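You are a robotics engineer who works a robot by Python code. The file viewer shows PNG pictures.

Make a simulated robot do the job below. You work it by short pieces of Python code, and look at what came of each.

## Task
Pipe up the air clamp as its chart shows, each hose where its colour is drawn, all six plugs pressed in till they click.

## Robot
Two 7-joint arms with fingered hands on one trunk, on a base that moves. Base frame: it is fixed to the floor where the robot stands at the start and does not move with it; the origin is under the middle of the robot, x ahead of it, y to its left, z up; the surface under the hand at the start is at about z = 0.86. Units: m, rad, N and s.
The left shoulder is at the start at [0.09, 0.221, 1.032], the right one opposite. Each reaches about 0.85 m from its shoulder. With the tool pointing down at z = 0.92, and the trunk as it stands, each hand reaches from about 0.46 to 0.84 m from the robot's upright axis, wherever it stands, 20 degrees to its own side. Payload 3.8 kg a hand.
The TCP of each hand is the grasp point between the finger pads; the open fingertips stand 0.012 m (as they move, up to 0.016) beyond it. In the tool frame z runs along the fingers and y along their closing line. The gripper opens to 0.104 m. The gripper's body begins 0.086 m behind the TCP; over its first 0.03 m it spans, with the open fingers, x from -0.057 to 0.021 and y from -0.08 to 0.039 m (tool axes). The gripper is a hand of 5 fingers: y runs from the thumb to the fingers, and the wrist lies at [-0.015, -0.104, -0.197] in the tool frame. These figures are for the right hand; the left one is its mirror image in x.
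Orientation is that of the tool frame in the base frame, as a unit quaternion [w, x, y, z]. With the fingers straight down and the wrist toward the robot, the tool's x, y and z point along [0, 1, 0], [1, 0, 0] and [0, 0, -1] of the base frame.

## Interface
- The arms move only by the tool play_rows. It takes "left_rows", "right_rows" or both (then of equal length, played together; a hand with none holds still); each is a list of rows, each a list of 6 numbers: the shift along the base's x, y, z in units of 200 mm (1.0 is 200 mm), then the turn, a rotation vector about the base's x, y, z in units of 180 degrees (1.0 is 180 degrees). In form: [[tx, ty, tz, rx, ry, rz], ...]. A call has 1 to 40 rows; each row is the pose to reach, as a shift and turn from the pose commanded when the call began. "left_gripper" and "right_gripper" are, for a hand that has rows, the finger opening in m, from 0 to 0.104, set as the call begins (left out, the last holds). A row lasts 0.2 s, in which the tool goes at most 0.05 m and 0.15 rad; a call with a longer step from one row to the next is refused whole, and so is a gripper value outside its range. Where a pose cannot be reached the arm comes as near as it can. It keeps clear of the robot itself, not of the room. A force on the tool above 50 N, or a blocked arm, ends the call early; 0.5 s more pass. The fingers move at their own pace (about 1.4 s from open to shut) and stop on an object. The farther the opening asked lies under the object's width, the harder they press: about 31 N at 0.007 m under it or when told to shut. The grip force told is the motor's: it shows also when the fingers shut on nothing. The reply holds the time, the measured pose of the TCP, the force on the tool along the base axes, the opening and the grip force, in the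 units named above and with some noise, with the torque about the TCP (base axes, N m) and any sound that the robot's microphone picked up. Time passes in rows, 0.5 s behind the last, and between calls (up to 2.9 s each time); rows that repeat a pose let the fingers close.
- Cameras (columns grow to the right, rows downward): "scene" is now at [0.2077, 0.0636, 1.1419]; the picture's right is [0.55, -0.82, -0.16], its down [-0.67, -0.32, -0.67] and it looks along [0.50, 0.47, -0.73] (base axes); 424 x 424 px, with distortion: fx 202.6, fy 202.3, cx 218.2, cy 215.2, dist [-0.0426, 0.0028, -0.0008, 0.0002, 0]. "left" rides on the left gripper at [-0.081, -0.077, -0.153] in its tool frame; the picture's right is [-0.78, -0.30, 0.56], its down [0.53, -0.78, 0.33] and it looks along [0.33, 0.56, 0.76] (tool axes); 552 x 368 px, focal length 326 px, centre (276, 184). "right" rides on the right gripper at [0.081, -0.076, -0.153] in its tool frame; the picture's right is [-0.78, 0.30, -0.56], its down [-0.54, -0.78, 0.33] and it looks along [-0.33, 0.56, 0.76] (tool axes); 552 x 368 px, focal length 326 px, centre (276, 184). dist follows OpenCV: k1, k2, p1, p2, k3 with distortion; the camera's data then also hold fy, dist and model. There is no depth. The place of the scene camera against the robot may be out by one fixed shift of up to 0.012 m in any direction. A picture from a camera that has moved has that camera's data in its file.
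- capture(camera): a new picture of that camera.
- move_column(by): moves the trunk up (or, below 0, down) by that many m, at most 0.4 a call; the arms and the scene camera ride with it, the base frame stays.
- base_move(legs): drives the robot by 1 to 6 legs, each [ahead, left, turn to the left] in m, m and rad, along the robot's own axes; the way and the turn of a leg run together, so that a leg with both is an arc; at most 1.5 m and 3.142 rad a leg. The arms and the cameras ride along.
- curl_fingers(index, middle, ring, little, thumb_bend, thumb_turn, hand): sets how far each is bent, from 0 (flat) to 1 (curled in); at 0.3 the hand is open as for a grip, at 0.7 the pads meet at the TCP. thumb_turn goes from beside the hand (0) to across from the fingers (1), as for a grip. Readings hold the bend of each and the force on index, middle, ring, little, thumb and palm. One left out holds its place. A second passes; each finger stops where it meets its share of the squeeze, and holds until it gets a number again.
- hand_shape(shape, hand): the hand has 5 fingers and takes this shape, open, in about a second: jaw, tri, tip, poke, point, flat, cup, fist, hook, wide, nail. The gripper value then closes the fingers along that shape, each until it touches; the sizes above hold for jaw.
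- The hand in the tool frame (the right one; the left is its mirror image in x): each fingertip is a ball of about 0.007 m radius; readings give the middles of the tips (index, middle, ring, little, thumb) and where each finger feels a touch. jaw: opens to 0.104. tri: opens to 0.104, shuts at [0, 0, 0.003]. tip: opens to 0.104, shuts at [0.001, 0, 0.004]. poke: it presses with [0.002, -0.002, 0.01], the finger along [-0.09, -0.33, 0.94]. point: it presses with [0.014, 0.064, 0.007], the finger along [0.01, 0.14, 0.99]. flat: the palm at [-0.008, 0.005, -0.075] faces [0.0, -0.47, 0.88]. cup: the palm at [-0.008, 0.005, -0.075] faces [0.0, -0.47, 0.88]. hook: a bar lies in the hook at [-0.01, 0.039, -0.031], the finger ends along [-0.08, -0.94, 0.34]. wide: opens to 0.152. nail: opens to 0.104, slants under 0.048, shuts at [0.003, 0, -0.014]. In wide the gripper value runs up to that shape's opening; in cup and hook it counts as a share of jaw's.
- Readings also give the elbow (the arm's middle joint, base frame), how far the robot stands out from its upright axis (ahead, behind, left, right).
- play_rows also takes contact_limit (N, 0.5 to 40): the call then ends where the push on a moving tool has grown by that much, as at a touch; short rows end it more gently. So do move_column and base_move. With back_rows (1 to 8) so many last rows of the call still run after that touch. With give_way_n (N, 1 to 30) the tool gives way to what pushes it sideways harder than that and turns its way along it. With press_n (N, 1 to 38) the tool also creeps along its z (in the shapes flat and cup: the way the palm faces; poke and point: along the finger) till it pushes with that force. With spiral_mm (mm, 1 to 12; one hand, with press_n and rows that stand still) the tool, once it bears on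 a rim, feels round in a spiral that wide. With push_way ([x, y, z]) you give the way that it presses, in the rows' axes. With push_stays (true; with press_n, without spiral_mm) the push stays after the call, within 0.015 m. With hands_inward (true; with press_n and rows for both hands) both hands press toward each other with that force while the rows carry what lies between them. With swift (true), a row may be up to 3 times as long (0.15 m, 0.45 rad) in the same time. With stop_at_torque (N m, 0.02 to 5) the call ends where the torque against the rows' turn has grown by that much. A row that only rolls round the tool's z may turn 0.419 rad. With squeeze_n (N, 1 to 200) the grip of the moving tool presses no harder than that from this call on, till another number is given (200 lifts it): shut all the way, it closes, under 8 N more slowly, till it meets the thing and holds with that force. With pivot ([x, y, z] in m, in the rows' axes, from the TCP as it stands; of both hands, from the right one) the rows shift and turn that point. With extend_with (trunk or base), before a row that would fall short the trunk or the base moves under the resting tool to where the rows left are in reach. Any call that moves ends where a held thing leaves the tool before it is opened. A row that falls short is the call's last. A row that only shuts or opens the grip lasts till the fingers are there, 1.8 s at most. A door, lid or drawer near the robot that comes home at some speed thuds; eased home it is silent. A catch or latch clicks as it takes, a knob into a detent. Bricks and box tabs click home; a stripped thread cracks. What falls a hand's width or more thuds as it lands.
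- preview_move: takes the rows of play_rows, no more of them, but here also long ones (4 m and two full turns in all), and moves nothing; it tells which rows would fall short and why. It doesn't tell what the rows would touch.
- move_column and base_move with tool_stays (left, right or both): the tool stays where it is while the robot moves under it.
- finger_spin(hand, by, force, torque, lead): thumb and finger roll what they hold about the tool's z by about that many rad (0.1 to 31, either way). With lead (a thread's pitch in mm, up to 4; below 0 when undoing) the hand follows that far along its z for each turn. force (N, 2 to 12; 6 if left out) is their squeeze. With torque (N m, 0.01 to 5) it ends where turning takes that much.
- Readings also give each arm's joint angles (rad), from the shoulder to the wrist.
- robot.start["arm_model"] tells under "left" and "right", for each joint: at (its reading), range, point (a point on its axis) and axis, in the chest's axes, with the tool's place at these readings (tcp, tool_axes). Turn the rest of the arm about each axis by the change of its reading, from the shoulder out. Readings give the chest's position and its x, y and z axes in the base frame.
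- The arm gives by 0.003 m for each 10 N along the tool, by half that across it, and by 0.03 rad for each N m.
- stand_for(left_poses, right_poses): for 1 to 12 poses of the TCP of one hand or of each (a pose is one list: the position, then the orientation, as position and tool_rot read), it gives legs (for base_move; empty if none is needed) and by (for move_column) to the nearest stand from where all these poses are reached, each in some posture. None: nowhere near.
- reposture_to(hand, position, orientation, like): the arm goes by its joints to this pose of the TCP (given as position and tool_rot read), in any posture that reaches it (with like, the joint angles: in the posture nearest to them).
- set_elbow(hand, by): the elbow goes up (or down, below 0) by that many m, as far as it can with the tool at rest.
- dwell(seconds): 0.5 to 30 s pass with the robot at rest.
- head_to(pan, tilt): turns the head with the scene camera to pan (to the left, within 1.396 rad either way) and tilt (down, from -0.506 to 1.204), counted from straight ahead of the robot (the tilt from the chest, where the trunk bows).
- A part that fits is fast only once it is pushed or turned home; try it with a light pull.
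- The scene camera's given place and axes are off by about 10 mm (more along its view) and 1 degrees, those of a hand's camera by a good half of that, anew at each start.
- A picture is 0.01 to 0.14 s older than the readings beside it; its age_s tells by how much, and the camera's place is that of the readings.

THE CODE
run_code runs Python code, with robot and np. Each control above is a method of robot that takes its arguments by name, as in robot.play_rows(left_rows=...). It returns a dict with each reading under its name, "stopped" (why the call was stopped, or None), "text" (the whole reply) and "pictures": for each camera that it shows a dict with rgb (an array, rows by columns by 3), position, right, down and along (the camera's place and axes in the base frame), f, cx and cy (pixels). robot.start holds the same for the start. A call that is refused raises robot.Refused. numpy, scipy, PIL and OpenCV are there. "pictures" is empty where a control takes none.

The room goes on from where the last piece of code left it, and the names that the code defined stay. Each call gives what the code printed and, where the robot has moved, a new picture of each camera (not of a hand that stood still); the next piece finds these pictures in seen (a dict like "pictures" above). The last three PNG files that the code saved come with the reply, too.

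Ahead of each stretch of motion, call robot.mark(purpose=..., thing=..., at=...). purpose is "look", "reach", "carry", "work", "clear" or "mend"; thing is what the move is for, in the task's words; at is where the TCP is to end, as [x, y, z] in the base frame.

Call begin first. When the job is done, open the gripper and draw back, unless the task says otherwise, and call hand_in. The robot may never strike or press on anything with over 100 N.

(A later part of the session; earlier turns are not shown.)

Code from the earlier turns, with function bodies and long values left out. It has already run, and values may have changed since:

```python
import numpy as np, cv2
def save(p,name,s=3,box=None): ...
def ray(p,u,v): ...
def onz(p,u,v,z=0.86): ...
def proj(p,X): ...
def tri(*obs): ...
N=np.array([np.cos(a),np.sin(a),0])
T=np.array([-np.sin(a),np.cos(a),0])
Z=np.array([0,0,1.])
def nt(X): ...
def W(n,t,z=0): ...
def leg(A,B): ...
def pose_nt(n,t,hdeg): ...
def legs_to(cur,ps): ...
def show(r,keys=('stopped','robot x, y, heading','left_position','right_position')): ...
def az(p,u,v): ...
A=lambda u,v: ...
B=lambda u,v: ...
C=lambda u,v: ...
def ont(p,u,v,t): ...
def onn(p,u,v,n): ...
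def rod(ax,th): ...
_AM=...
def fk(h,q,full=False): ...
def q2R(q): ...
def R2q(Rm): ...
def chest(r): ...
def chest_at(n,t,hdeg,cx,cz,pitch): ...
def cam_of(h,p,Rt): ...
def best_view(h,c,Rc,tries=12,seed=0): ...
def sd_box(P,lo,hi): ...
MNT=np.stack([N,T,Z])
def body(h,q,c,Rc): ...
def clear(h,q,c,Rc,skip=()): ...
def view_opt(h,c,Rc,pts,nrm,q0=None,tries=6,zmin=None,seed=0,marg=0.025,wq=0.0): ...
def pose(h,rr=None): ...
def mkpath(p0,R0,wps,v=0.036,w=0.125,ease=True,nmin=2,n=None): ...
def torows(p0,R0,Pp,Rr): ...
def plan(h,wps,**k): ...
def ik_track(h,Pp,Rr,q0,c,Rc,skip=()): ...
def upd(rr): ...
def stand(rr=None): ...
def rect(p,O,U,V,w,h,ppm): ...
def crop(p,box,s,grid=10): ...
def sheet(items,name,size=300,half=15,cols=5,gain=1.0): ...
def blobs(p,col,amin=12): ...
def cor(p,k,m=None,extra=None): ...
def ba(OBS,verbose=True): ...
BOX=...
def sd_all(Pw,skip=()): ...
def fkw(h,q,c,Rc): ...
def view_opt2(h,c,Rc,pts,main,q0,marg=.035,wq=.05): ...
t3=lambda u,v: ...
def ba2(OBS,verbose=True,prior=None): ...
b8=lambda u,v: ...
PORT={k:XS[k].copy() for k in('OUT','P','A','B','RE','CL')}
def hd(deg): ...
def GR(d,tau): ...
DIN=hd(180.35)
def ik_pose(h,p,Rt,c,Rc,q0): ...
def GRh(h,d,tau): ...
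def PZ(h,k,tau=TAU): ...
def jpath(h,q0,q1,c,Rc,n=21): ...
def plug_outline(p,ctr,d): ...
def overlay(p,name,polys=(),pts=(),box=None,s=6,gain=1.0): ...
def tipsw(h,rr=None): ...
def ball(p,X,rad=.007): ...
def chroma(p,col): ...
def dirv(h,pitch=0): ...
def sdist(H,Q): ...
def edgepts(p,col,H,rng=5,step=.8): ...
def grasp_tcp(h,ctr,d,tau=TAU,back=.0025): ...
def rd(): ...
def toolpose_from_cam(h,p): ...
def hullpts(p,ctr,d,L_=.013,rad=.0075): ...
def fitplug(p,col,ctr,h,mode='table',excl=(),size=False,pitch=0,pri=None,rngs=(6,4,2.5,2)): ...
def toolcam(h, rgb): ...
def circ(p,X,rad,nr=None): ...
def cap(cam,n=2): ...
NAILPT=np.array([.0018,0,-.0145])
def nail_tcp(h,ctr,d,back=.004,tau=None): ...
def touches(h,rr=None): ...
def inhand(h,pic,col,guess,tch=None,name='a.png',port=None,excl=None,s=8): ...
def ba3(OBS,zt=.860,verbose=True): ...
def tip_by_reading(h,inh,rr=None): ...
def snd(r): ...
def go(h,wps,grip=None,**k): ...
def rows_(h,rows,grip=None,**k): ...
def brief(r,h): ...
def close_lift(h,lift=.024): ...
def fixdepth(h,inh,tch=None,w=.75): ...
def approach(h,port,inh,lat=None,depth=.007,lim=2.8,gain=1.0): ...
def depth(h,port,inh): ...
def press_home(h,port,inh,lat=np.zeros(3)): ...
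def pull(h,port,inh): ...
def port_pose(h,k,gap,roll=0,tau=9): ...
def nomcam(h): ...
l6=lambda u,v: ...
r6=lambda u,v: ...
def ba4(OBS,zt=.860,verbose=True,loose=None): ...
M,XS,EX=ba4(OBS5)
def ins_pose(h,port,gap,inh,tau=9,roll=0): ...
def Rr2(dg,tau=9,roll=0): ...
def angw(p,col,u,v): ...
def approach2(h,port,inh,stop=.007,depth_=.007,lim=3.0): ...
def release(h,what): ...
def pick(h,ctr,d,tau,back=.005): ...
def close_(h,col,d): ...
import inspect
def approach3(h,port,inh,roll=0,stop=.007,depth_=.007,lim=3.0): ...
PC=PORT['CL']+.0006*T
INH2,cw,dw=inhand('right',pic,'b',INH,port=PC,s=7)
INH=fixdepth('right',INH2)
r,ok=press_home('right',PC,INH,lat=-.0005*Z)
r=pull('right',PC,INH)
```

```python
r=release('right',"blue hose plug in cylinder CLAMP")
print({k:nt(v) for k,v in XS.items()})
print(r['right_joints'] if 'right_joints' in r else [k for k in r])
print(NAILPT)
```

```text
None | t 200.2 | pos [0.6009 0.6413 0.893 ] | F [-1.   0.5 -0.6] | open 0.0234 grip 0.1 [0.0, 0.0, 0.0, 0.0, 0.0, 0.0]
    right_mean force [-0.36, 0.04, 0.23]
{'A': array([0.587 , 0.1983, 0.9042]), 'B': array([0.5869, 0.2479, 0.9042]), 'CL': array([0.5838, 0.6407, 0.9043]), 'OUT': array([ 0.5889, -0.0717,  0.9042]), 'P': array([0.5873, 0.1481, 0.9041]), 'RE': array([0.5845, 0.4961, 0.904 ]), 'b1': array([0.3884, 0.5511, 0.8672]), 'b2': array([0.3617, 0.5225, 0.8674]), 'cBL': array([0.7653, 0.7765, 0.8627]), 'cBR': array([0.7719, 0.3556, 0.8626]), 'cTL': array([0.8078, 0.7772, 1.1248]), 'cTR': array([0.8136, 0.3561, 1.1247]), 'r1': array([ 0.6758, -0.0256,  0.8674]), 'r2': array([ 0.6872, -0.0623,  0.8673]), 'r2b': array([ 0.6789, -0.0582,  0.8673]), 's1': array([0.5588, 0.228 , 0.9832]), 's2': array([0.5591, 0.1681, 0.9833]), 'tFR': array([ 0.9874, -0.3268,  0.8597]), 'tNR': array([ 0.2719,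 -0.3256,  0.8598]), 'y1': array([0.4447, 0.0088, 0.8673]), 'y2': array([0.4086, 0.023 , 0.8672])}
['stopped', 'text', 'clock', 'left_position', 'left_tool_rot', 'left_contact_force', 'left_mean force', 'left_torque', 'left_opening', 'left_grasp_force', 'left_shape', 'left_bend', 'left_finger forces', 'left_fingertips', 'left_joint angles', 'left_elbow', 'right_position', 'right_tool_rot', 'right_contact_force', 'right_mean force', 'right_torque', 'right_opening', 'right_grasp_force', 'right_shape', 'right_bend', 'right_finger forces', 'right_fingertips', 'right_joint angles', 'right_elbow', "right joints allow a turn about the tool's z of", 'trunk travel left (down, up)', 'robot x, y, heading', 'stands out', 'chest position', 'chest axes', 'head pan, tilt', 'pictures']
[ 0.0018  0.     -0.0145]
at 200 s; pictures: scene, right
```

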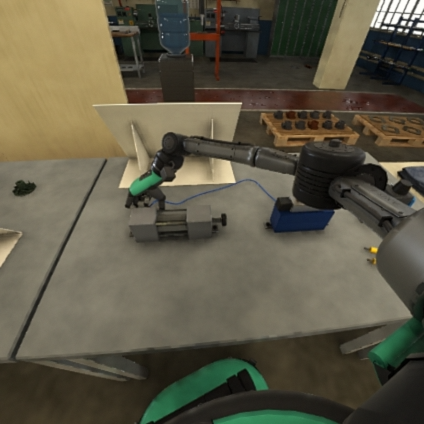

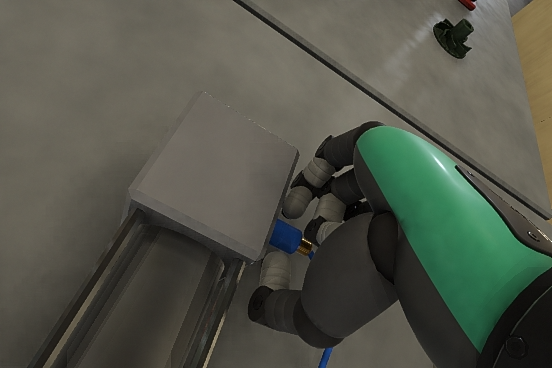

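```python
p0,R0=pose('right');q0=np.array(r['right_joint angles']);c,Rc=chest(r)
dY=hd(68.5)
pg,Rg=nail_tcp('right',XS['y2'],dY,tau=9,back=.005)
print(nt(pg))
p1=p0+.008*N-.028*R0[:,2]
wps=[(p1,R0),(W(.605,.637,.985),R0),(W(.50,.55,1.01),Rr2(160)),(W(.42,.30,1.0),Rr2(112)),(W(.405,.07,.945),Rr2(74)),(pg+.032*Z,Rg)]
rows,Pp,Rr=plan('right',wps,v=.04,w=.125)
o=ik_track('right',Pp,Rr,q0,c,Rc,skip=('table',))
for p,(q,e,cl) in zip(Pp,o): print(nt(p).round(3),q.round(2),round(e,4),round(cl,3))
print(_AM['right']['rng'].T)
print(robot.preview_move(right_rows=rows)['text'])
```

```text
[0.407  0.0188 0.8526]
[0.61  0.641 0.91 ] [ 1.41  0.43 -1.47  1.05  1.91 -1.03 -0.74] 0.0 0.004
[0.611 0.64  0.951] [ 1.47  0.45 -1.45  1.1   1.91 -1.09 -0.69] 0.0 0.026
[0.605 0.637 0.985] [ 1.52  0.49 -1.43  1.16  1.9  -1.12 -0.62] 0.0 0.057
[0.585 0.625 0.996] [ 1.54  0.61 -1.45  1.37  1.85 -1.06 -0.42] 0.0001 0.068
[0.549 0.601 1.004] [ 1.56  0.77 -1.48  1.65  1.76 -0.99 -0.18] 0.0001 0.076
[0.514 0.571 1.009] [ 1.58  0.93 -1.5   1.89  1.67 -0.95  0.03] 0.0001 0.081
[0.495 0.538 1.01 ] [ 1.59  1.07 -1.51  2.06  1.59 -0.93  0.19] 0.0 0.085
[0.482 0.505 1.01 ] [ 1.59  1.22 -1.52  2.2   1.5  -0.92  0.34] 0.0 0.089
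[0.47  0.47  1.009] [ 1.59  1.37 -1.52  2.33  1.43 -0.92  0.45] 0.0 0.093
[0.458 0.434 1.007] [ 1.58  1.54 -1.52  2.44  1.38 -0.91  0.54] 0.0 0.095
[0.447 0.397 1.006] [ 1.52  1.72 -1.48  2.49  1.35 -0.9   0.59] 0.0246 0.089
[0.436 0.361 1.004] [ 1.47  1.92 -1.45  2.49  1.35 -0.86  0.6 ] 0.0692 0.074
[0.426 0.324 1.002] [ 1.45  2.14 -1.46  2.49  1.37 -0.8   0.57] 0.1057 0.053
[0.417 0.289 0.999] [ 1.45  2.34 -1.5   2.49  1.41 -0.77  0.51] 0.1289 0.055
[0.411 0.251 0.995] [ 1.46  2.49 -1.55  2.49  1.44 -0.74  0.44] 0.1277 0.071
[0.407 0.212 0.989] [ 1.41  2.55 -1.57  2.49  1.44 -0.67  0.42] 0.0936 0.075
[0.405 0.172 0.98 ] [ 1.3   2.55 -1.58  2.49  1.44 -0.56  0.45] 0.0455 0.073
[0.405 0.134 0.97 ] [ 1.15  2.55 -1.59  2.49  1.43 -0.41  0.51] 0.0198 0.071
[0.405 0.098 0.958] [ 0.99  2.55 -1.6   2.48  1.34 -0.26  0.68] 0.0378 0.074
[0.405 0.068 0.944] [ 0.95  2.55 -1.64  2.41  1.11 -0.21  0.96] 0.0202 0.085
[0.406 0.042 0.919] [ 1.04  2.52 -1.75  2.32  1.01 -0.23  0.99] 0.0001 0.093
[0.406 0.025 0.895] [ 1.13  2.47 -1.85  2.25  0.92 -0.25  1.03] 0.0001 0.082
[0.407 0.019 0.885] [ 1.17  2.45 -1.89  2.22  0.88 -0.25  1.06] 0.0001 0.078
[[-1.1519 -0.4014 -2.5656  0.0349 -2.8623 -2.0071 -3.002 ]
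 [ 2.9671  2.5656  2.5656  2.5133  2.8623  2.0071  3.002 ]]
right hand would fall short: row 11, 12, 13, 14, 15, 16, 17, 18, 19, 20, 21, 22, 23 (row 11: joint 4 at its end (1 is at the shoulder); short by 0.01 m and 0.035 rad; another posture of the arm reaches the last pose; with extend_with the robot looks for a place from which the rows are in reach)
right fingertips at the last pose, as now bent (base frame): [[0.386, 0.177, 0.898], [0.364, 0.161, 0.929], [0.361, 0.143, 0.935], [0.36, 0.131, 0.941], [0.348, 0.175, 0.899]]
at 200 s; pictures: scene
```

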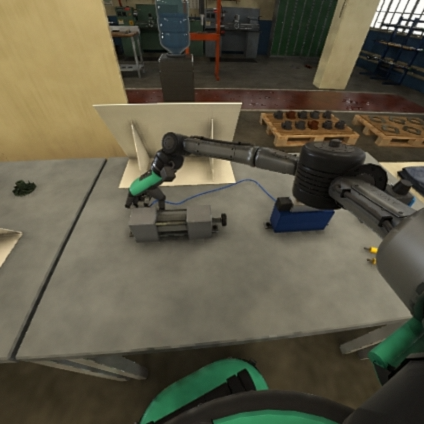

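```python
def tryp(wps,p0=None,R0=None,q=None,show=False,v=.04,w=.125):
    if p0 is None: p0,R0=pose('right')
    Pp,Rr=mkpath(p0,R0,wps,v=v,w=w)
    o=ik_track('right',Pp,Rr,q0 if q is None else q,c,Rc,skip=('table',))
    if show:
        for p,(qq,e,cl) in zip(Pp,o): print(nt(p).round(3),qq.round(2),round(e,4),round(cl,3))
    Q=np.array([x[0] for x in o])
    print(len(Pp),'maxerr',round(max(x[1] for x in o),4),'minclear',round(min(x[2] for x in o[2:]),3),'max q4',Q[:,3].max().round(2),'max q2',Q[:,1].max().round(2),'max dq',np.abs(np.diff(Q,axis=0)).max().round(2))
    return Pp,Rr,o
pp_,RR_,pts,axs=fk('right',q0,True);print('shoulder',nt(c+Rc@pts[1]),'elbow',nt(c+Rc@pts[3]),'wrist',nt(c+Rc@pts[5]))
A_=[(p1,R0),(W(.605,.637,.985),R0)]
end=[(pg+.032*Z,Rg)]
for mid in ([(W(.53,.50,1.01),Rr2(175)),(W(.46,.30,.99),Rr2(165)),(W(.44,.10,.96),Rr2(125)),(W(.41,.025,.92),Rr2(80))],
            [(W(.56,.50,1.02),Rr2(165)),(W(.53,.28,1.04),Rr2(135)),(W(.47,.08,1.0),Rr2(95)),(W(.415,.025,.93),Rr2(72))],
            [(W(.55,.50,1.0),Rr2(170)),(W(.48,.30,.98),Rr2(145)),(W(.46,.10,.95),Rr2(105)),(W(.415,.025,.915),Rr2(74))]):
    Pp,Rr,o=tryp(A_+mid+end)
    print(robot.preview_move(right_rows=torows(p0,R0,Pp,Rr))['text'][:200])
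```

```text
shoulder [0.1539 0.2858 1.2065] elbow [0.4389 0.2833 1.1368] wrist [0.6422 0.5373 1.0855]
28 maxerr 0.0002 minclear 0.052 max q4 2.22 max q2 2.52 max dq 0.34
every row is in reach
right fingertips at the last pose, as now bent (base frame): [[0.386, 0.177, 0.898], [0.364, 0.161, 0.929], [0.361, 0.143, 0.935], [0.36, 0.131, 0.941], [0.348, 0.175, 0.899]]
24 maxerr 0.0001 minclear 0.056 max q4 2.25 max q2 2.55 max dq 0.33
every row is in reach
right fingertips at the last pose, as now bent (base frame): [[0.386, 0.177, 0.898], [0.364, 0.161, 0.929], [0.361, 0.143, 0.935], [0.36, 0.131, 0.941], [0.348, 0.175, 0.899]]
25 maxerr 0.0002 minclear 0.03 max q4 2.28 max q2 2.48 max dq 0.42
every row is in reach
right fingertips at the last pose, as now bent (base frame): [[0.386, 0.177, 0.898], [0.364, 0.161, 0.929], [0.361, 0.143, 0.935], [0.36, 0.131, 0.941], [0.348, 0.175, 0.899]]
at 200 s; pictures: scene
```

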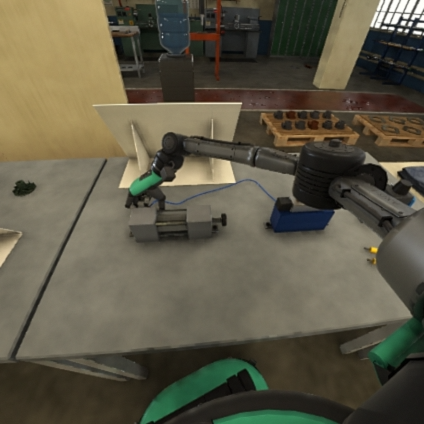

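```python
mid=[(W(.56,.50,1.02),Rr2(165)),(W(.52,.28,1.04),Rr2(137)),(W(.465,.08,1.0),Rr2(95)),(W(.415,.025,.93),Rr2(72))]
Pp,Rr,o=tryp(A_+mid+end)
rows=torows(p0,R0,Pp,Rr);tx=robot.preview_move(right_rows=rows)['text'];print(tx[:60])
if tx.startswith('every'):
    robot.mark(purpose="reach",thing="yellow hose plug",at=[float(x) for x in end[0][0]])
    r=upd(robot.play_rows(right_rows=rows,right_gripper=.022));brief(r,'right')
    print(r['right_joint angles'],nt(np.array(r['right_elbow'])))
    RY=cap('right',2);pc=cor(RY,'R');print(nt(toolpose_from_cam('right',RY)[0]))
    overlay(pc,'a.png',[hullpts(pc,XS['y1'],dY),hullpts(pc,XS['y2'],dY)],s=2,gain=1.2)
```

```text
25 maxerr 0.0001 minclear 0.056 max q4 2.25 max q2 2.55 max dq 0.35
every row is in reach
right fingertips at the last pose, as 
None | t 205.6 | pos [0.4059 0.0189 0.8849] | F [ 0.   1.1 -0.1] | open 0.0233 grip 0.0 [0.0, 0.1, 0.0, 0.1, 0.0, 0.0]
[1.367, 2.506, -1.946, 2.22, 1.021, -0.375, 0.808] [0.0191 0.0305 1.2592]
[0.4066 0.0187 0.8852]
at 206 s; pictures: scene, right, a.png
```

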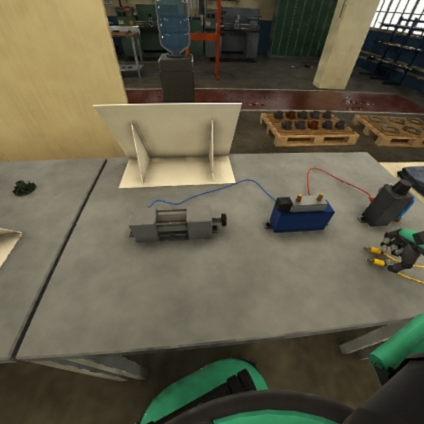

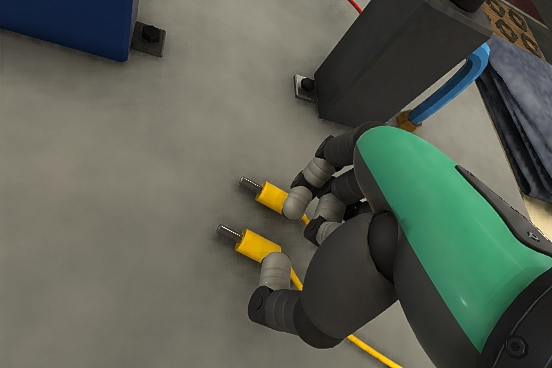

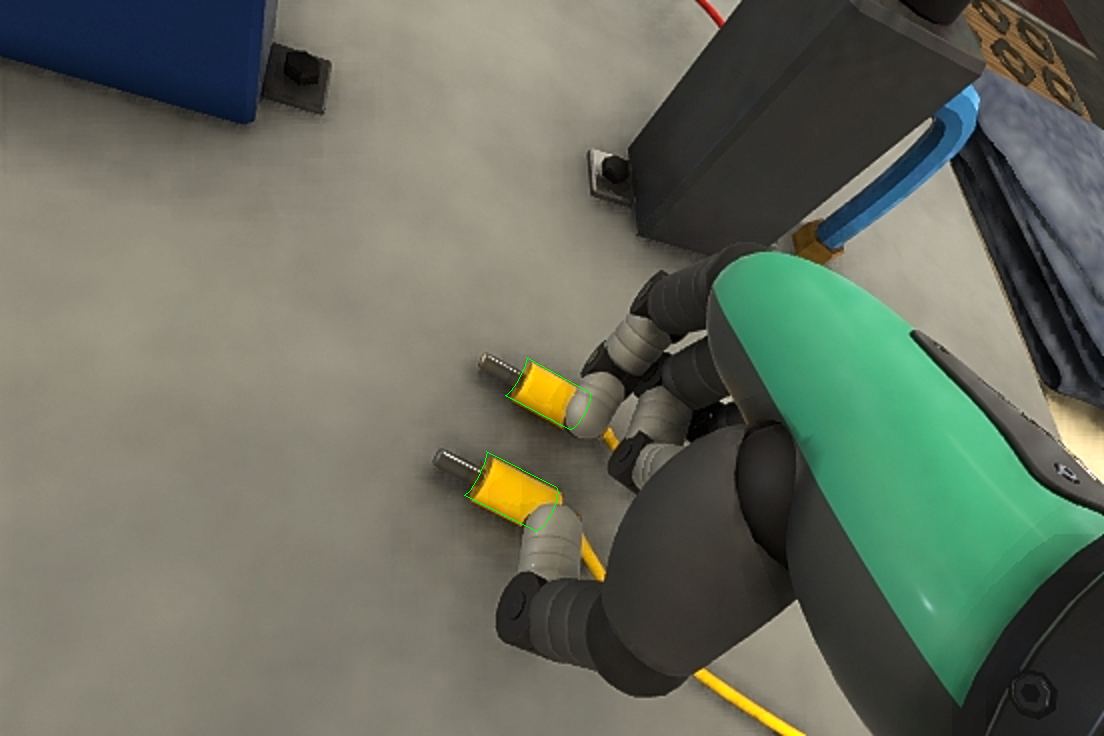

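```python
f2=fitplug(pc,'y',XS['y2'],68.5,excl=[np.array([276,266,17])])
f1=fitplug(pc,'y',XS['y1'],68.5,excl=[np.array([297,203,17])])
for f in(f1,f2): print(nt(f['ctr']),f['h'],f['rms'])
overlay(pc,'a.png',[hullpts(pc,f['ctr'],f['d']) for f in(f1,f2)]+[circ(pc,f['ctr']+.027*f['d'],.0032,f['d']) for f in (f1,f2)],box=(200,160,340,300),s=7,gain=1.2)
p,Rt=pose('right');print('tips',[nt(np.array(x)).round(4) for x in r['right_fingertips']])
print(Rt.T@(f1['ctr']-f2['ctr']))
```

```text
[0.4434 0.0069 0.8673] 68.10647976164502 0.1620223071853146
[0.4071 0.0211 0.8672] 67.97239120017475 0.16068634122105865
tips [array([ 0.0104,  0.017 , -0.0141]), array([-0.0084,  0.0006, -0.0469]), array([-0.0256,  0.0032, -0.0552]), array([-0.0372,  0.0066, -0.0622]), array([-0.0051, -0.0184, -0.0149])]
[0.0002 0.0389 0.0001]
at 206 s; pictures: a.png
```

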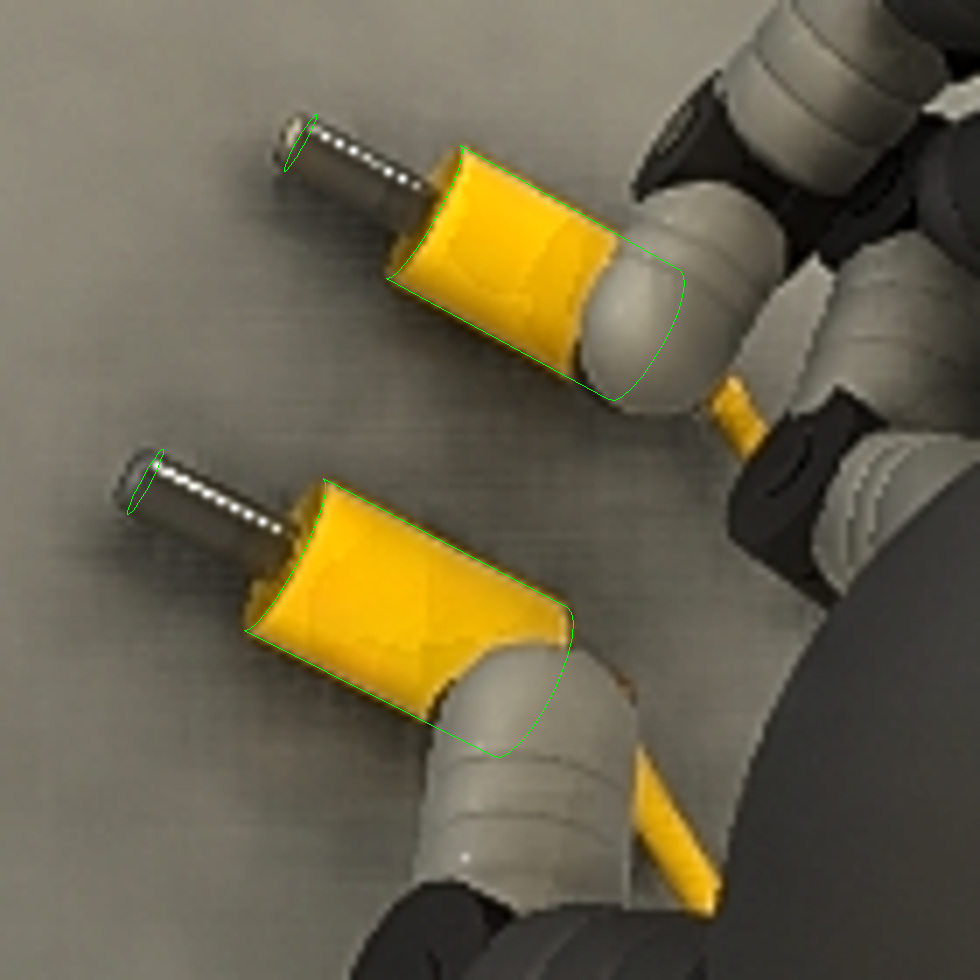

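```python
XS['y1'],XS['y2']=f1['ctr'],f2['ctr'];dY=f2['d']
pg,Rg=nail_tcp('right',f2['ctr'],dY,tau=9,back=.005);yv=Rg[:,1].copy();yv[2]=0;yv/=np.linalg.norm(yv)
def atz(p,z): p=np.array(p);p[2]=z;return p
pe=atz(pg-.018*yv,.8555)
robot.mark(purpose="reach",thing="yellow hose plug",at=[float(x) for x in pe])
r=go('right',[(atz(pg-.001*yv,.869),Rg),(atz(pg-.004*yv,.864),Rg),(atz(pg-.012*yv,.8605),Rg),(pe,Rg)],v=.006,w=.06,contact_limit=4)
if not r['stopped']:
    p0,R0=pose('right');e=pe-p0;e[2]=-.002
    r=rows_('right',[e*[.5,.5,1]]*4,press_n=3,push_way=[0,0,-1])
pic=cap('right',2);pc=cor(pic,'R')
overlay(pc,'a.png',[hullpts(pc,f['ctr'],f['d']) for f in(f1,f2)],box=(200,120,380,300),s=6,gain=1.2)
```

```text
None | t 207.7 | pos [0.3904 0.023  0.8547] | F [ 0.1 -0.  -0.6] | open 0.0233 grip 0.1 [0.1, 0.1, 0.1, 0.0, 0.1, 0.1]
None | t 208.8 | pos [0.3881 0.0227 0.8533] | F [-0.7 -0.1  3.5] | open 0.0227 grip 0.0 [0.1, 0.0, 0.0, 0.1, 3.8, 0.0]
    right_mean force [-0.46, -0.35, 3.72]
    right_touch [None, None, None, None, [-0.0021, -0.022, -0.0081]]
at 209 s; pictures: scene, right, a.png
```

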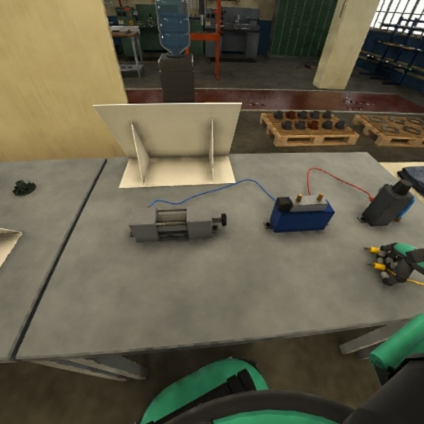

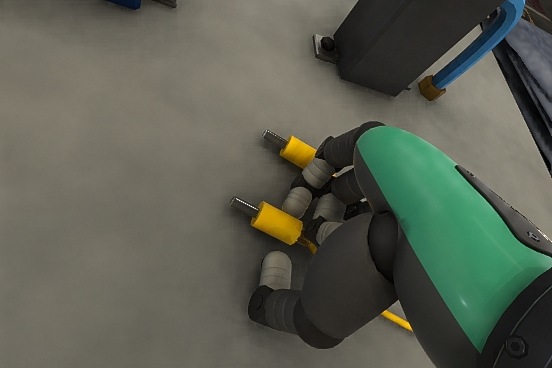

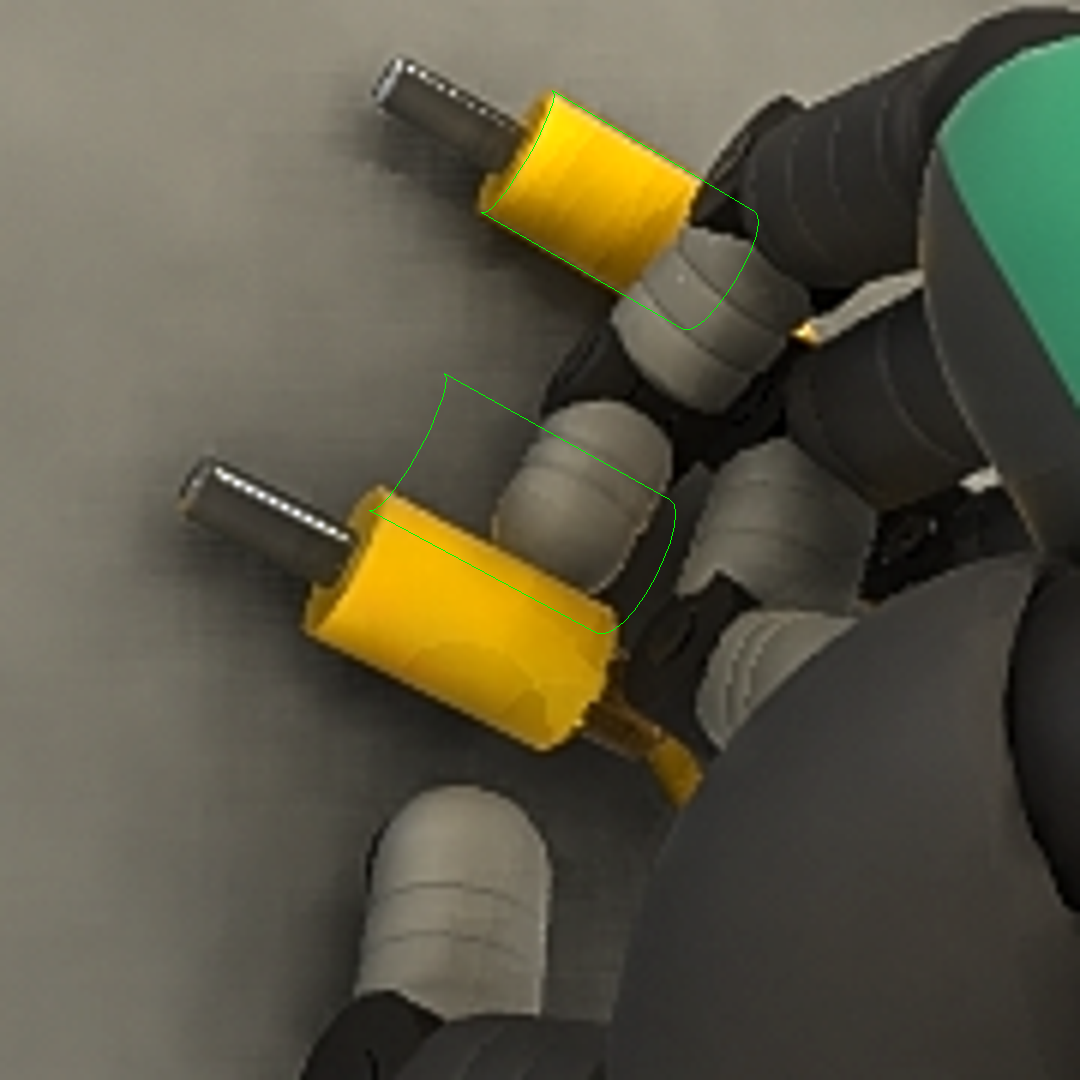

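```python
f1=fitplug(pc,'y',XS['y1'],68.1,excl=[np.array([318,173,17]),np.array([328,155,12])]);print(nt(f1['ctr']),f1['h'],f1['rms'])
r,INH=close_('right','y',dY);print(INH)
```

```text
[0.4434 0.0076 0.8673] 67.5038652974774 0.2061684289669238
None | t 210.4 | pos [0.3881 0.023  0.853 ] | F [-0.2 -0.3  3.8] | open 0.0105 grip 5.2 [7.4, 0.0, 0.0, 0.0, 5.1, 0.0]
    right_mean force [-0.01, -0.1, 2.81]
    right_touch [[0.0027, 0.0085, -0.0114], None, None, None, [0.0038, -0.0071, -0.0154]]
plug [0.3913 0.0295 0.8644] head 71.3 pitch 1.0 rms 0.09 tool [ 0.0083  0.0004 -0.0114] [ 0.988  -0.0562  0.1436]
(array([ 0.0088, -0.0002, -0.0123]), array([ 0.988 , -0.0562,  0.1436]))
at 210 s; pictures: scene, right, a.png
```

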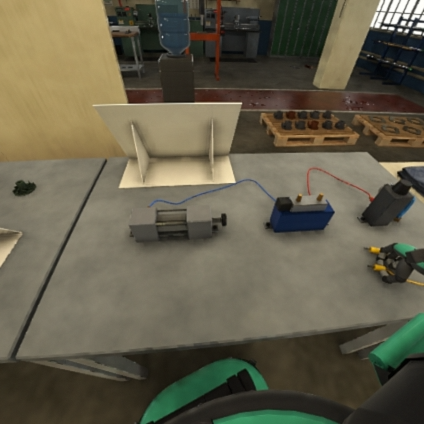

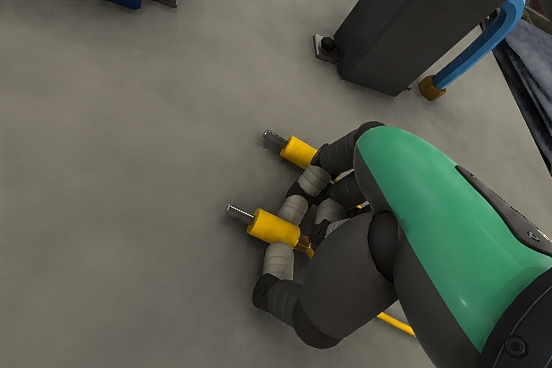

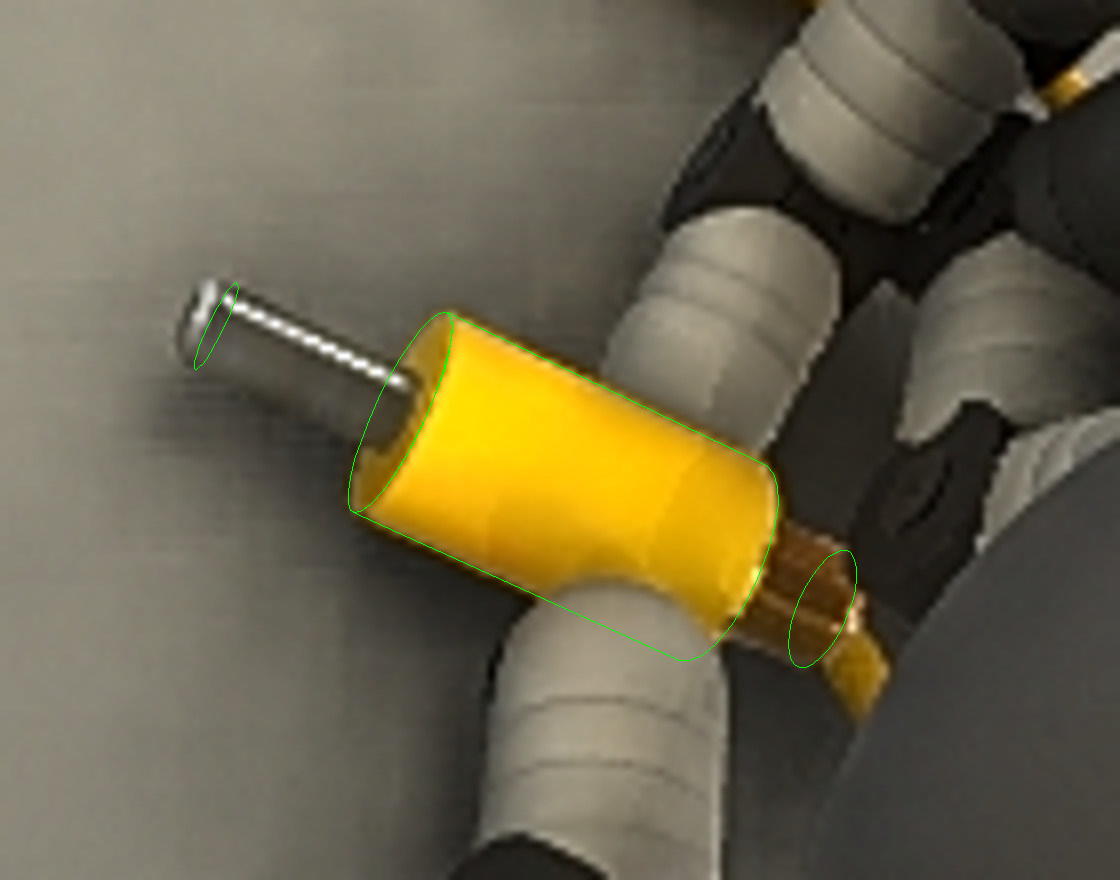

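```python
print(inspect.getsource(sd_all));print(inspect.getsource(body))
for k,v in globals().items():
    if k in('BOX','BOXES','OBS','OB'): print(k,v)
S=cap('scene',2);Sc=cor(S,'S')
for uv in [(275,198),(262,186),(250,180),(225,186),(200,193),(180,199),(160,201),(150,206)]:
    print(uv,[nt(onz(Sc,np.array(uv,float),z)).round(3) for z in(.863,.904)])
overlay(Sc,'a.png',box=(120,140,424,320),s=4,gain=1.2)
```

```text
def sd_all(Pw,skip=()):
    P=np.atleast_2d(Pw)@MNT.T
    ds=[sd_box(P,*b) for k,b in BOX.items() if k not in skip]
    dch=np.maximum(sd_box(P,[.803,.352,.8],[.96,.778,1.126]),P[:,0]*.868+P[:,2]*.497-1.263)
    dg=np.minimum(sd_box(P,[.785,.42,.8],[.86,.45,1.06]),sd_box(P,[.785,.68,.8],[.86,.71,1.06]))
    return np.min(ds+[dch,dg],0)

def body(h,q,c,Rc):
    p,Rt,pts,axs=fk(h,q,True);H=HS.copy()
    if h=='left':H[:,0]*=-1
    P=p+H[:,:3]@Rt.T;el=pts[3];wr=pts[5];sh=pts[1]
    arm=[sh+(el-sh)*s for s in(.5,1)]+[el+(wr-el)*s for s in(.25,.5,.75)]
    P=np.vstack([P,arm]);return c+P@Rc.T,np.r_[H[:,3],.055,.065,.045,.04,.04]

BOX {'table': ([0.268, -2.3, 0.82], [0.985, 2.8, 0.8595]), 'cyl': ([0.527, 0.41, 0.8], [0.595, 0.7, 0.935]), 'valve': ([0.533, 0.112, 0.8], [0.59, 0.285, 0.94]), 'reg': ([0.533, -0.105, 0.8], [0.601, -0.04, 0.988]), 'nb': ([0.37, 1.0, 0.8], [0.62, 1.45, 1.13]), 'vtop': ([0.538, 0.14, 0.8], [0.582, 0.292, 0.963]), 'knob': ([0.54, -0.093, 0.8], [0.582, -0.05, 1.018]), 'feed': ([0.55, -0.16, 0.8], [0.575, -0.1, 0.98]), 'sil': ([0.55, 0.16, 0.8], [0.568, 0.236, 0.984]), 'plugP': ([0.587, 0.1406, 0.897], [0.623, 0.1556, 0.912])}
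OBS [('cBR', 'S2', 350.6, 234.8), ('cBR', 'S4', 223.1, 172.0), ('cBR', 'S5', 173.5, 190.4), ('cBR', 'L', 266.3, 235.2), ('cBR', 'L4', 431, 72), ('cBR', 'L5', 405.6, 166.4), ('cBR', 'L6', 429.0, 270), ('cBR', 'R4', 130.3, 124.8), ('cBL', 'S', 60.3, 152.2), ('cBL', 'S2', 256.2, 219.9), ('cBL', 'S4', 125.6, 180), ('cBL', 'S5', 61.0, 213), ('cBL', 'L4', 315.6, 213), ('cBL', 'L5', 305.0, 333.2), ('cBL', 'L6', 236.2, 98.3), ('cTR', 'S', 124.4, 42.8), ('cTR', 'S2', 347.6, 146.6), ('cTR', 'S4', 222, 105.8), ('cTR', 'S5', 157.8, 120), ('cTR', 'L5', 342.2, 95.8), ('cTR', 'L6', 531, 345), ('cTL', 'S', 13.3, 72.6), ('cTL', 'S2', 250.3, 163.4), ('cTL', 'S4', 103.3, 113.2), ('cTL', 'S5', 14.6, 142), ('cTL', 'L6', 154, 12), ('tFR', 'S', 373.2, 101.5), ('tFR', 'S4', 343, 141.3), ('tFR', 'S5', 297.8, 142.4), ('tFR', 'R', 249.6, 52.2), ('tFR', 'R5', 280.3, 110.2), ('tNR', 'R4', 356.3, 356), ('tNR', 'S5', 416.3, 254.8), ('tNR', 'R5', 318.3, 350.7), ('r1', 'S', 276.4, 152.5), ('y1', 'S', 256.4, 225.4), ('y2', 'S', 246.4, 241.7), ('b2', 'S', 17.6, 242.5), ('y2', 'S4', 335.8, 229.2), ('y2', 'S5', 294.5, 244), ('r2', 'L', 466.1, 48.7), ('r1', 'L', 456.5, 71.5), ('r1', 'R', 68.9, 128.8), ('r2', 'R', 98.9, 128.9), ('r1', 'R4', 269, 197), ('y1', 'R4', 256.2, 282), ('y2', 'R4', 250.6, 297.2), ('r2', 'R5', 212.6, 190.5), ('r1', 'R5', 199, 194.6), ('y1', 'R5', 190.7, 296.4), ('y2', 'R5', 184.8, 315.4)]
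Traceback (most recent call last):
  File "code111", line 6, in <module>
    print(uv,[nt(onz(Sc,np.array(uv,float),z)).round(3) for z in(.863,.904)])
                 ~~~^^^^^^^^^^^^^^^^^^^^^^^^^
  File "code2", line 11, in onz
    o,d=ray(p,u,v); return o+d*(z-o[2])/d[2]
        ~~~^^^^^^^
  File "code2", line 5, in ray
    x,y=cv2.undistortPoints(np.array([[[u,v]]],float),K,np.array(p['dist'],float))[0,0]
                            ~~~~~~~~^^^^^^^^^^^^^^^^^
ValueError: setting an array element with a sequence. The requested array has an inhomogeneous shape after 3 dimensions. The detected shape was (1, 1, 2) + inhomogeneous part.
at 210 s; pictures: none, as the robot has not moved
```

```python
for uv in [(275,198),(262,186),(250,180),(225,186),(200,193),(180,199),(160,201),(150,206)]:
    print(uv,[nt(onz(Sc,uv[0],uv[1],z)).round(3) for z in(.863,.904)])
overlay(Sc,'a.png',box=(120,140,424,320),s=4,gain=1.2)
BOX['plugA']=([.587,.1908,.897],[.623,.2058,.912]);BOX['plugCL']=([.584,.633,.897],[.62,.649,.912])
p0,R0=pose('right');q0=np.array(r['right_joint angles']);c,Rc=chest(r)
PB=PORT['B']+.0007*T+.0012*Z
pi_,Ri=ins_pose('right',PB,.036,INH,tau=9,roll=22);print(nt(pi_),(MNT@Ri).round(2))
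wps=[(p0+.008*Z,R0),(p0+.02*Z,R0),(W(.40,.06,.905),Rr2(85)),(W(.43,.17,.93),Rr2(125)),(W(.47,.30,.955),Rr2(165)),(W(.55,.35,.97),Rr2(180,roll=5)),(W(.635,.335,.96),Rr2(180,roll=12)),(W(.66,.275,.92),Rr2(180,roll=20)),(pi_,Ri)]
Pp,Rr,o=tryp(wps,show=True,v=.033)
```

```text
(275, 198) [array([0.68 , 0.232, 0.863]), array([0.636, 0.255, 0.904])]
(262, 186) [array([0.748, 0.262, 0.863]), array([0.697, 0.282, 0.904])]
(250, 180) [array([0.785, 0.299, 0.863]), array([0.732, 0.316, 0.904])]
(225, 186) [array([0.755, 0.398, 0.863]), array([0.704, 0.406, 0.904])]
(200, 193) [array([0.721, 0.489, 0.863]), array([0.673, 0.49 , 0.904])]
(180, 199) [array([0.694, 0.557, 0.863]), array([0.648, 0.551, 0.904])]
(160, 201) [array([0.688, 0.623, 0.863]), array([0.643, 0.611, 0.904])]
(150, 206) [array([0.666, 0.652, 0.863]), array([0.623, 0.638, 0.904])]
[0.6568 0.2438 0.8931] [[-0.99  0.05 -0.14]
 [ 0.1   0.93 -0.36]
 [ 0.11 -0.37 -0.92]]
[0.388 0.023 0.869] [ 1.28  2.5  -2.    2.23  0.82 -0.27  1.02] 0.0001 0.097
[0.39  0.03  0.888] [ 1.06  2.48 -1.87  2.24  0.93 -0.12  0.97] 0.0001 0.099
[0.396 0.048 0.9  ] [ 0.87  2.46 -1.76  2.27  0.98 -0.    0.94] 0.0001 0.095
[0.402 0.066 0.907] [ 0.71  2.44 -1.65  2.28  0.98  0.11  0.94] 0.0 0.084
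[0.407 0.083 0.913] [ 0.58  2.44 -1.56  2.28  0.94  0.2   0.96] 0.0 0.071
[0.411 0.101 0.917] [ 0.48  2.43 -1.48  2.28  0.89  0.26  0.98] 0.0 0.065
[0.416 0.12  0.921] [ 0.4   2.43 -1.39  2.28  0.83  0.32  1.  ] 0.0 0.063
[0.422 0.14  0.924] [ 0.33  2.43 -1.3   2.28  0.77  0.36  1.02] 0.0 0.059
[0.427 0.159 0.928] [ 0.26  2.43 -1.21  2.28  0.7   0.4   1.05] 0.0 0.047
[0.433 0.18  0.932] [ 0.2   2.43 -1.11  2.27  0.64  0.43  1.09] 0.0 0.042
[0.439 0.201 0.936] [ 0.14  2.43 -1.01  2.26  0.57  0.46  1.12] 0.0 0.037
[0.444 0.223 0.94 ] [ 0.08  2.43 -0.9   2.25  0.5   0.49  1.16] 0.0 0.033
[0.451 0.245 0.944] [ 0.02  2.42 -0.78  2.23  0.43  0.52  1.21] 0.0 0.033
[0.458 0.268 0.949] [-0.05  2.42 -0.66  2.2   0.36  0.56  1.26] 0.0 0.032
[0.466 0.291 0.953] [-0.12  2.42 -0.53  2.15  0.29  0.6   1.31] 0.0 0.034
[0.479 0.313 0.958] [-0.21  2.43 -0.39  2.1   0.23  0.63  1.38] 0.0001 0.032
[0.506 0.334 0.965] [-0.34  2.46 -0.22  1.98  0.16  0.7   1.46] 0.0001 0.033
[0.537 0.348 0.969] [-0.46  2.48 -0.08  1.82  0.09  0.8   1.52] 0.0001 0.026
[0.565 0.35  0.97 ] [-0.57  2.49  0.01  1.68  0.02  0.87  1.58] 0.0002 0.029
[0.599 0.345 0.966] [-0.68  2.48  0.11  1.51 -0.06  0.94  1.65] 0.0002 0.031
[0.629 0.337 0.961] [-0.81  2.49  0.2   1.34 -0.13  1.02  1.69] 0.0001 0.048
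[0.648 0.322 0.952] [-0.89  2.5   0.24  1.22 -0.18  1.07  1.71] 0.0002 0.061
[0.658 0.293 0.933] [-0.96  2.48  0.25  1.14 -0.24  1.09  1.7 ] 0.0001 0.06
[0.66  0.268 0.914] [-1.    2.46  0.25  1.12 -0.29  1.08  1.69] 0.0001 0.053
[0.659 0.251 0.9  ] [-1.01  2.43  0.25  1.14 -0.33  1.03  1.7 ] 0.0001 0.036
[0.657 0.244 0.893] [-1.01  2.41  0.25  1.15 -0.35  1.01  1.71] 0.0002 0.029
26 maxerr 0.0002 minclear 0.026 max q4 2.28 max q2 2.5 max dq 0.22
at 210 s; pictures: a.png
```

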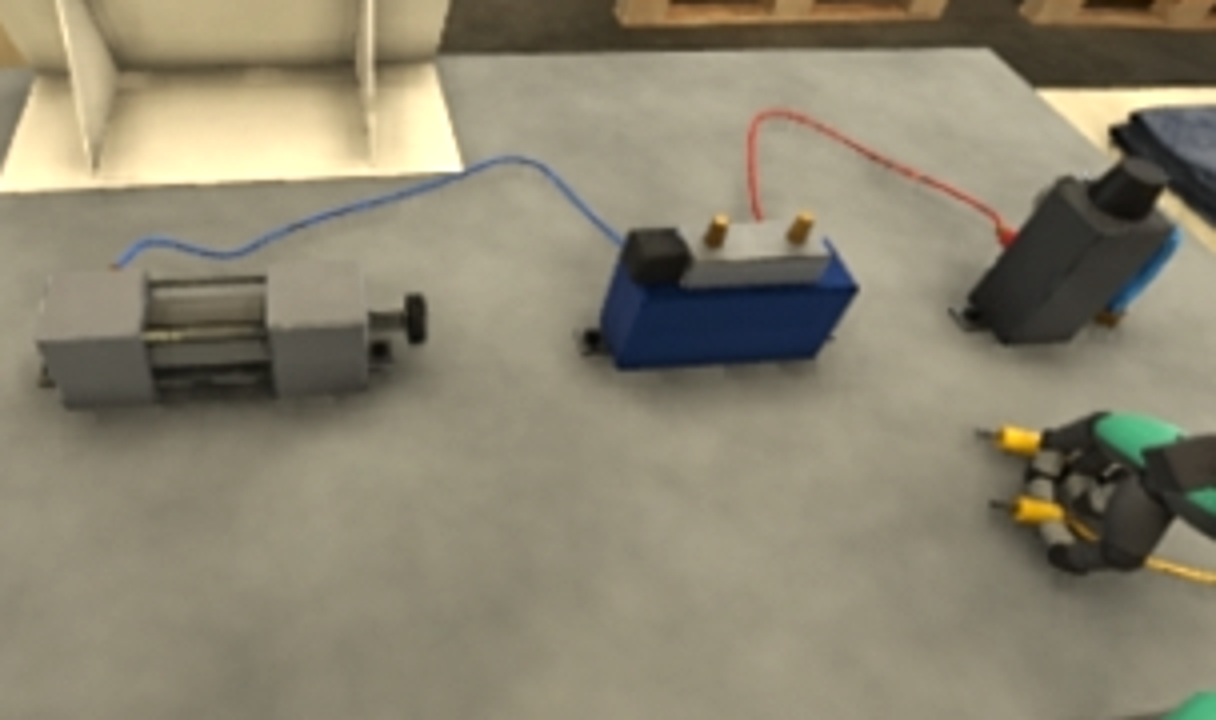

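```python
def carry(wps,v=.033,show=False):
    p0,R0=pose('right')
    Pp,Rr=mkpath(p0+.016*Z,R0,wps,v=v,w=.125)
    Pp=np.vstack([p0+.007*Z,p0+.016*Z,Pp]);Rr=np.concatenate([[R0,R0],Rr])
    o=ik_track('right',Pp,Rr,q0,c,Rc,skip=('table',))
    for p,(qq,e,cl) in zip(Pp,o):
        if show: print(nt(p).round(3),qq.round(2),round(e,4),round(cl,3),'elbow',nt(c+Rc@fk('right',qq,True)[2][3]).round(2))
    rows=torows(p0,R0,Pp,Rr);tx=robot.preview_move(right_rows=rows)['text'];print(len(rows),'minclear',min(x[2] for x in o),tx[:300])
    return rows,tx.startswith('every')
wps=[(W(.392,.04,.895),Rr2(76)),(W(.425,.17,.93),Rr2(125)),(W(.465,.30,.955),Rr2(165)),(W(.55,.35,.973),Rr2(180,roll=5)),(W(.635,.335,.96),Rr2(180,roll=12)),(W(.66,.275,.92),Rr2(180,roll=20)),(pi_,Ri)]
rows,ok=carry(wps,show=True)
```

```text
[0.388 0.023 0.86 ] [ 1.32  2.49 -2.03  2.22  0.79 -0.27  1.02] 0.0001 0.097 elbow [0.02 0.03 1.27]
[0.388 0.023 0.869] [ 1.27  2.5  -1.99  2.23  0.8  -0.26  1.05] 0.0001 0.097 elbow [0.03 0.03 1.28]
[0.39  0.03  0.882] [ 1.14  2.49 -1.92  2.25  0.85 -0.19  1.03] 0.0001 0.099 elbow [0.04 0.03 1.3 ]
[0.393 0.046 0.898] [ 0.93  2.47 -1.79  2.28  0.92 -0.05  0.99] 0.0001 0.099 elbow [0.07 0.04 1.34]
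[0.397 0.062 0.906] [ 0.77  2.46 -1.7   2.28  0.94  0.07  0.97] 0.0 0.09 elbow [0.1  0.05 1.36]
[0.402 0.08  0.912] [ 0.64  2.45 -1.6   2.29  0.91  0.16  0.98] 0.0 0.077 elbow [0.12 0.05 1.38]
[0.406 0.098 0.916] [ 0.53  2.44 -1.52  2.29  0.87  0.24  0.99] 0.0 0.07 elbow [0.14 0.06 1.39]
[0.411 0.117 0.92 ] [ 0.44  2.44 -1.43  2.3   0.81  0.29  1.01] 0.0 0.068 elbow [0.16 0.06 1.4 ]
[0.416 0.136 0.923] [ 0.37  2.43 -1.35  2.29  0.75  0.34  1.03] 0.0 0.066 elbow [0.18 0.07 1.4 ]
[0.421 0.156 0.927] [ 0.3   2.43 -1.25  2.29  0.69  0.38  1.06] 0.0 0.053 elbow [0.19 0.07 1.41]
[0.427 0.176 0.931] [ 0.23  2.43 -1.15  2.29  0.62  0.42  1.09] 0.0 0.047 elbow [0.21 0.08 1.41]
[0.433 0.198 0.936] [ 0.17  2.43 -1.05  2.28  0.56  0.45  1.12] 0.0 0.043 elbow [0.22 0.09 1.41]
[0.439 0.22  0.94 ] [ 0.11  2.43 -0.93  2.27  0.49  0.48  1.16] 0.0 0.038 elbow [0.23 0.09 1.41]
[0.445 0.243 0.944] [ 0.04  2.42 -0.81  2.25  0.42  0.51  1.21] 0.0 0.036 elbow [0.25 0.1  1.41]
[0.452 0.266 0.948] [-0.03  2.42 -0.68  2.22  0.35  0.54  1.26] 0.0 0.036 elbow [0.27 0.11 1.41]
[0.461 0.29  0.953] [-0.1   2.42 -0.55  2.18  0.28  0.59  1.31] 0.0 0.036 elbow [0.28 0.11 1.41]
[0.473 0.312 0.958] [-0.19  2.43 -0.41  2.12  0.22  0.62  1.38] 0.0 0.035 elbow [0.3  0.13 1.4 ]
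[0.5   0.333 0.966] [-0.31  2.46 -0.24  2.    0.16  0.69  1.46] 0.0001 0.038 elbow [0.32 0.14 1.4 ]
[0.533 0.347 0.972] [-0.44  2.47 -0.1   1.84  0.09  0.79  1.53] 0.0001 0.028 elbow [0.35 0.16 1.39]
[0.562 0.35  0.973] [-0.55  2.48  0.    1.7   0.02  0.87  1.58] 0.0002 0.031 elbow [0.36 0.17 1.38]
[0.595 0.346 0.969] [-0.67  2.48  0.1   1.53 -0.06  0.94  1.65] 0.0002 0.032 elbow [0.38 0.18 1.36]
[0.627 0.338 0.962] [-0.8   2.48  0.2   1.36 -0.13  1.02  1.69] 0.0001 0.047 elbow [0.4  0.19 1.33]
[0.647 0.323 0.952] [-0.89  2.5   0.24  1.23 -0.18  1.07  1.71] 0.0002 0.061 elbow [0.41 0.2  1.32]
[0.658 0.295 0.934] [-0.96  2.48  0.25  1.14 -0.24  1.09  1.7 ] 0.0001 0.06 elbow [0.42 0.2  1.3 ]
[0.66  0.268 0.914] [-1.    2.46  0.25  1.12 -0.29  1.08  1.69] 0.0001 0.053 elbow [0.42 0.19 1.29]
[0.659 0.251 0.9  ] [-1.01  2.43  0.25  1.13 -0.33  1.03  1.7 ] 0.0001 0.036 elbow [0.42 0.18 1.28]
[0.657 0.244 0.893] [-1.01  2.41  0.25  1.15 -0.34  1.01  1.71] 0.0002 0.029 elbow [0.42 0.18 1.28]
27 minclear 0.027957726473344473 every row is in reach
right fingertips at the last pose, as now bent (base frame): [[0.503, 0.497, 0.9], [0.517, 0.503, 0.943], [0.533, 0.507, 0.949], [0.545, 0.513, 0.953], [0.511, 0.475, 0.912]]
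at 210 s; pictures: scene
```

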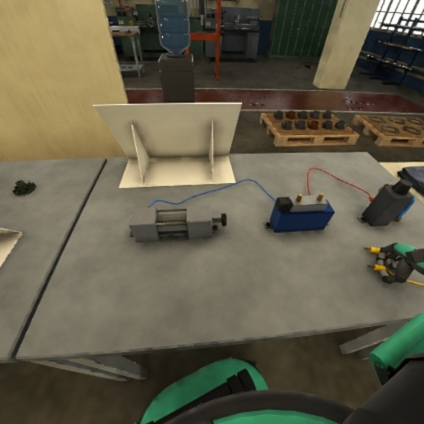

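```python
robot.mark(purpose="carry",thing="yellow hose plug to valve B",at=[float(x) for x in pi_])
r=upd(robot.play_rows(right_rows=rows)); brief(r,'right');print(r['right_joint angles'])
pic=cap('right',2);RB1=pic;print(nt(toolpose_from_cam('right',pic)[0]))
INH2,cw,dw=inhand('right',pic,'y',INH,port=PB,s=6)
```

```text
None | t 216.4 | pos [0.6596 0.2426 0.8918] | F [ 0.3  1.1 -0.2] | open 0.0098 grip 3.0 [4.1, 0.0, 0.0, 0.0, 4.0, 0.0]
    right_touch [[0.0025, 0.0069, -0.0146], None, None, None, [0.0021, -0.0086, -0.0152]]
[-1.045, 2.403, 0.283, 1.121, -0.368, 1.016, 1.714]
[0.6609 0.2441 0.8917]
plug [0.6547 0.2495 0.9018] head 178.3 pitch 1.8 rms 0.1 tool [ 0.0078  0.0008 -0.0104] [ 0.9944 -0.0362  0.0991]
tip-port mm [40.9  1.6 -2.8]
at 216 s; pictures: scene, right, a.png
```

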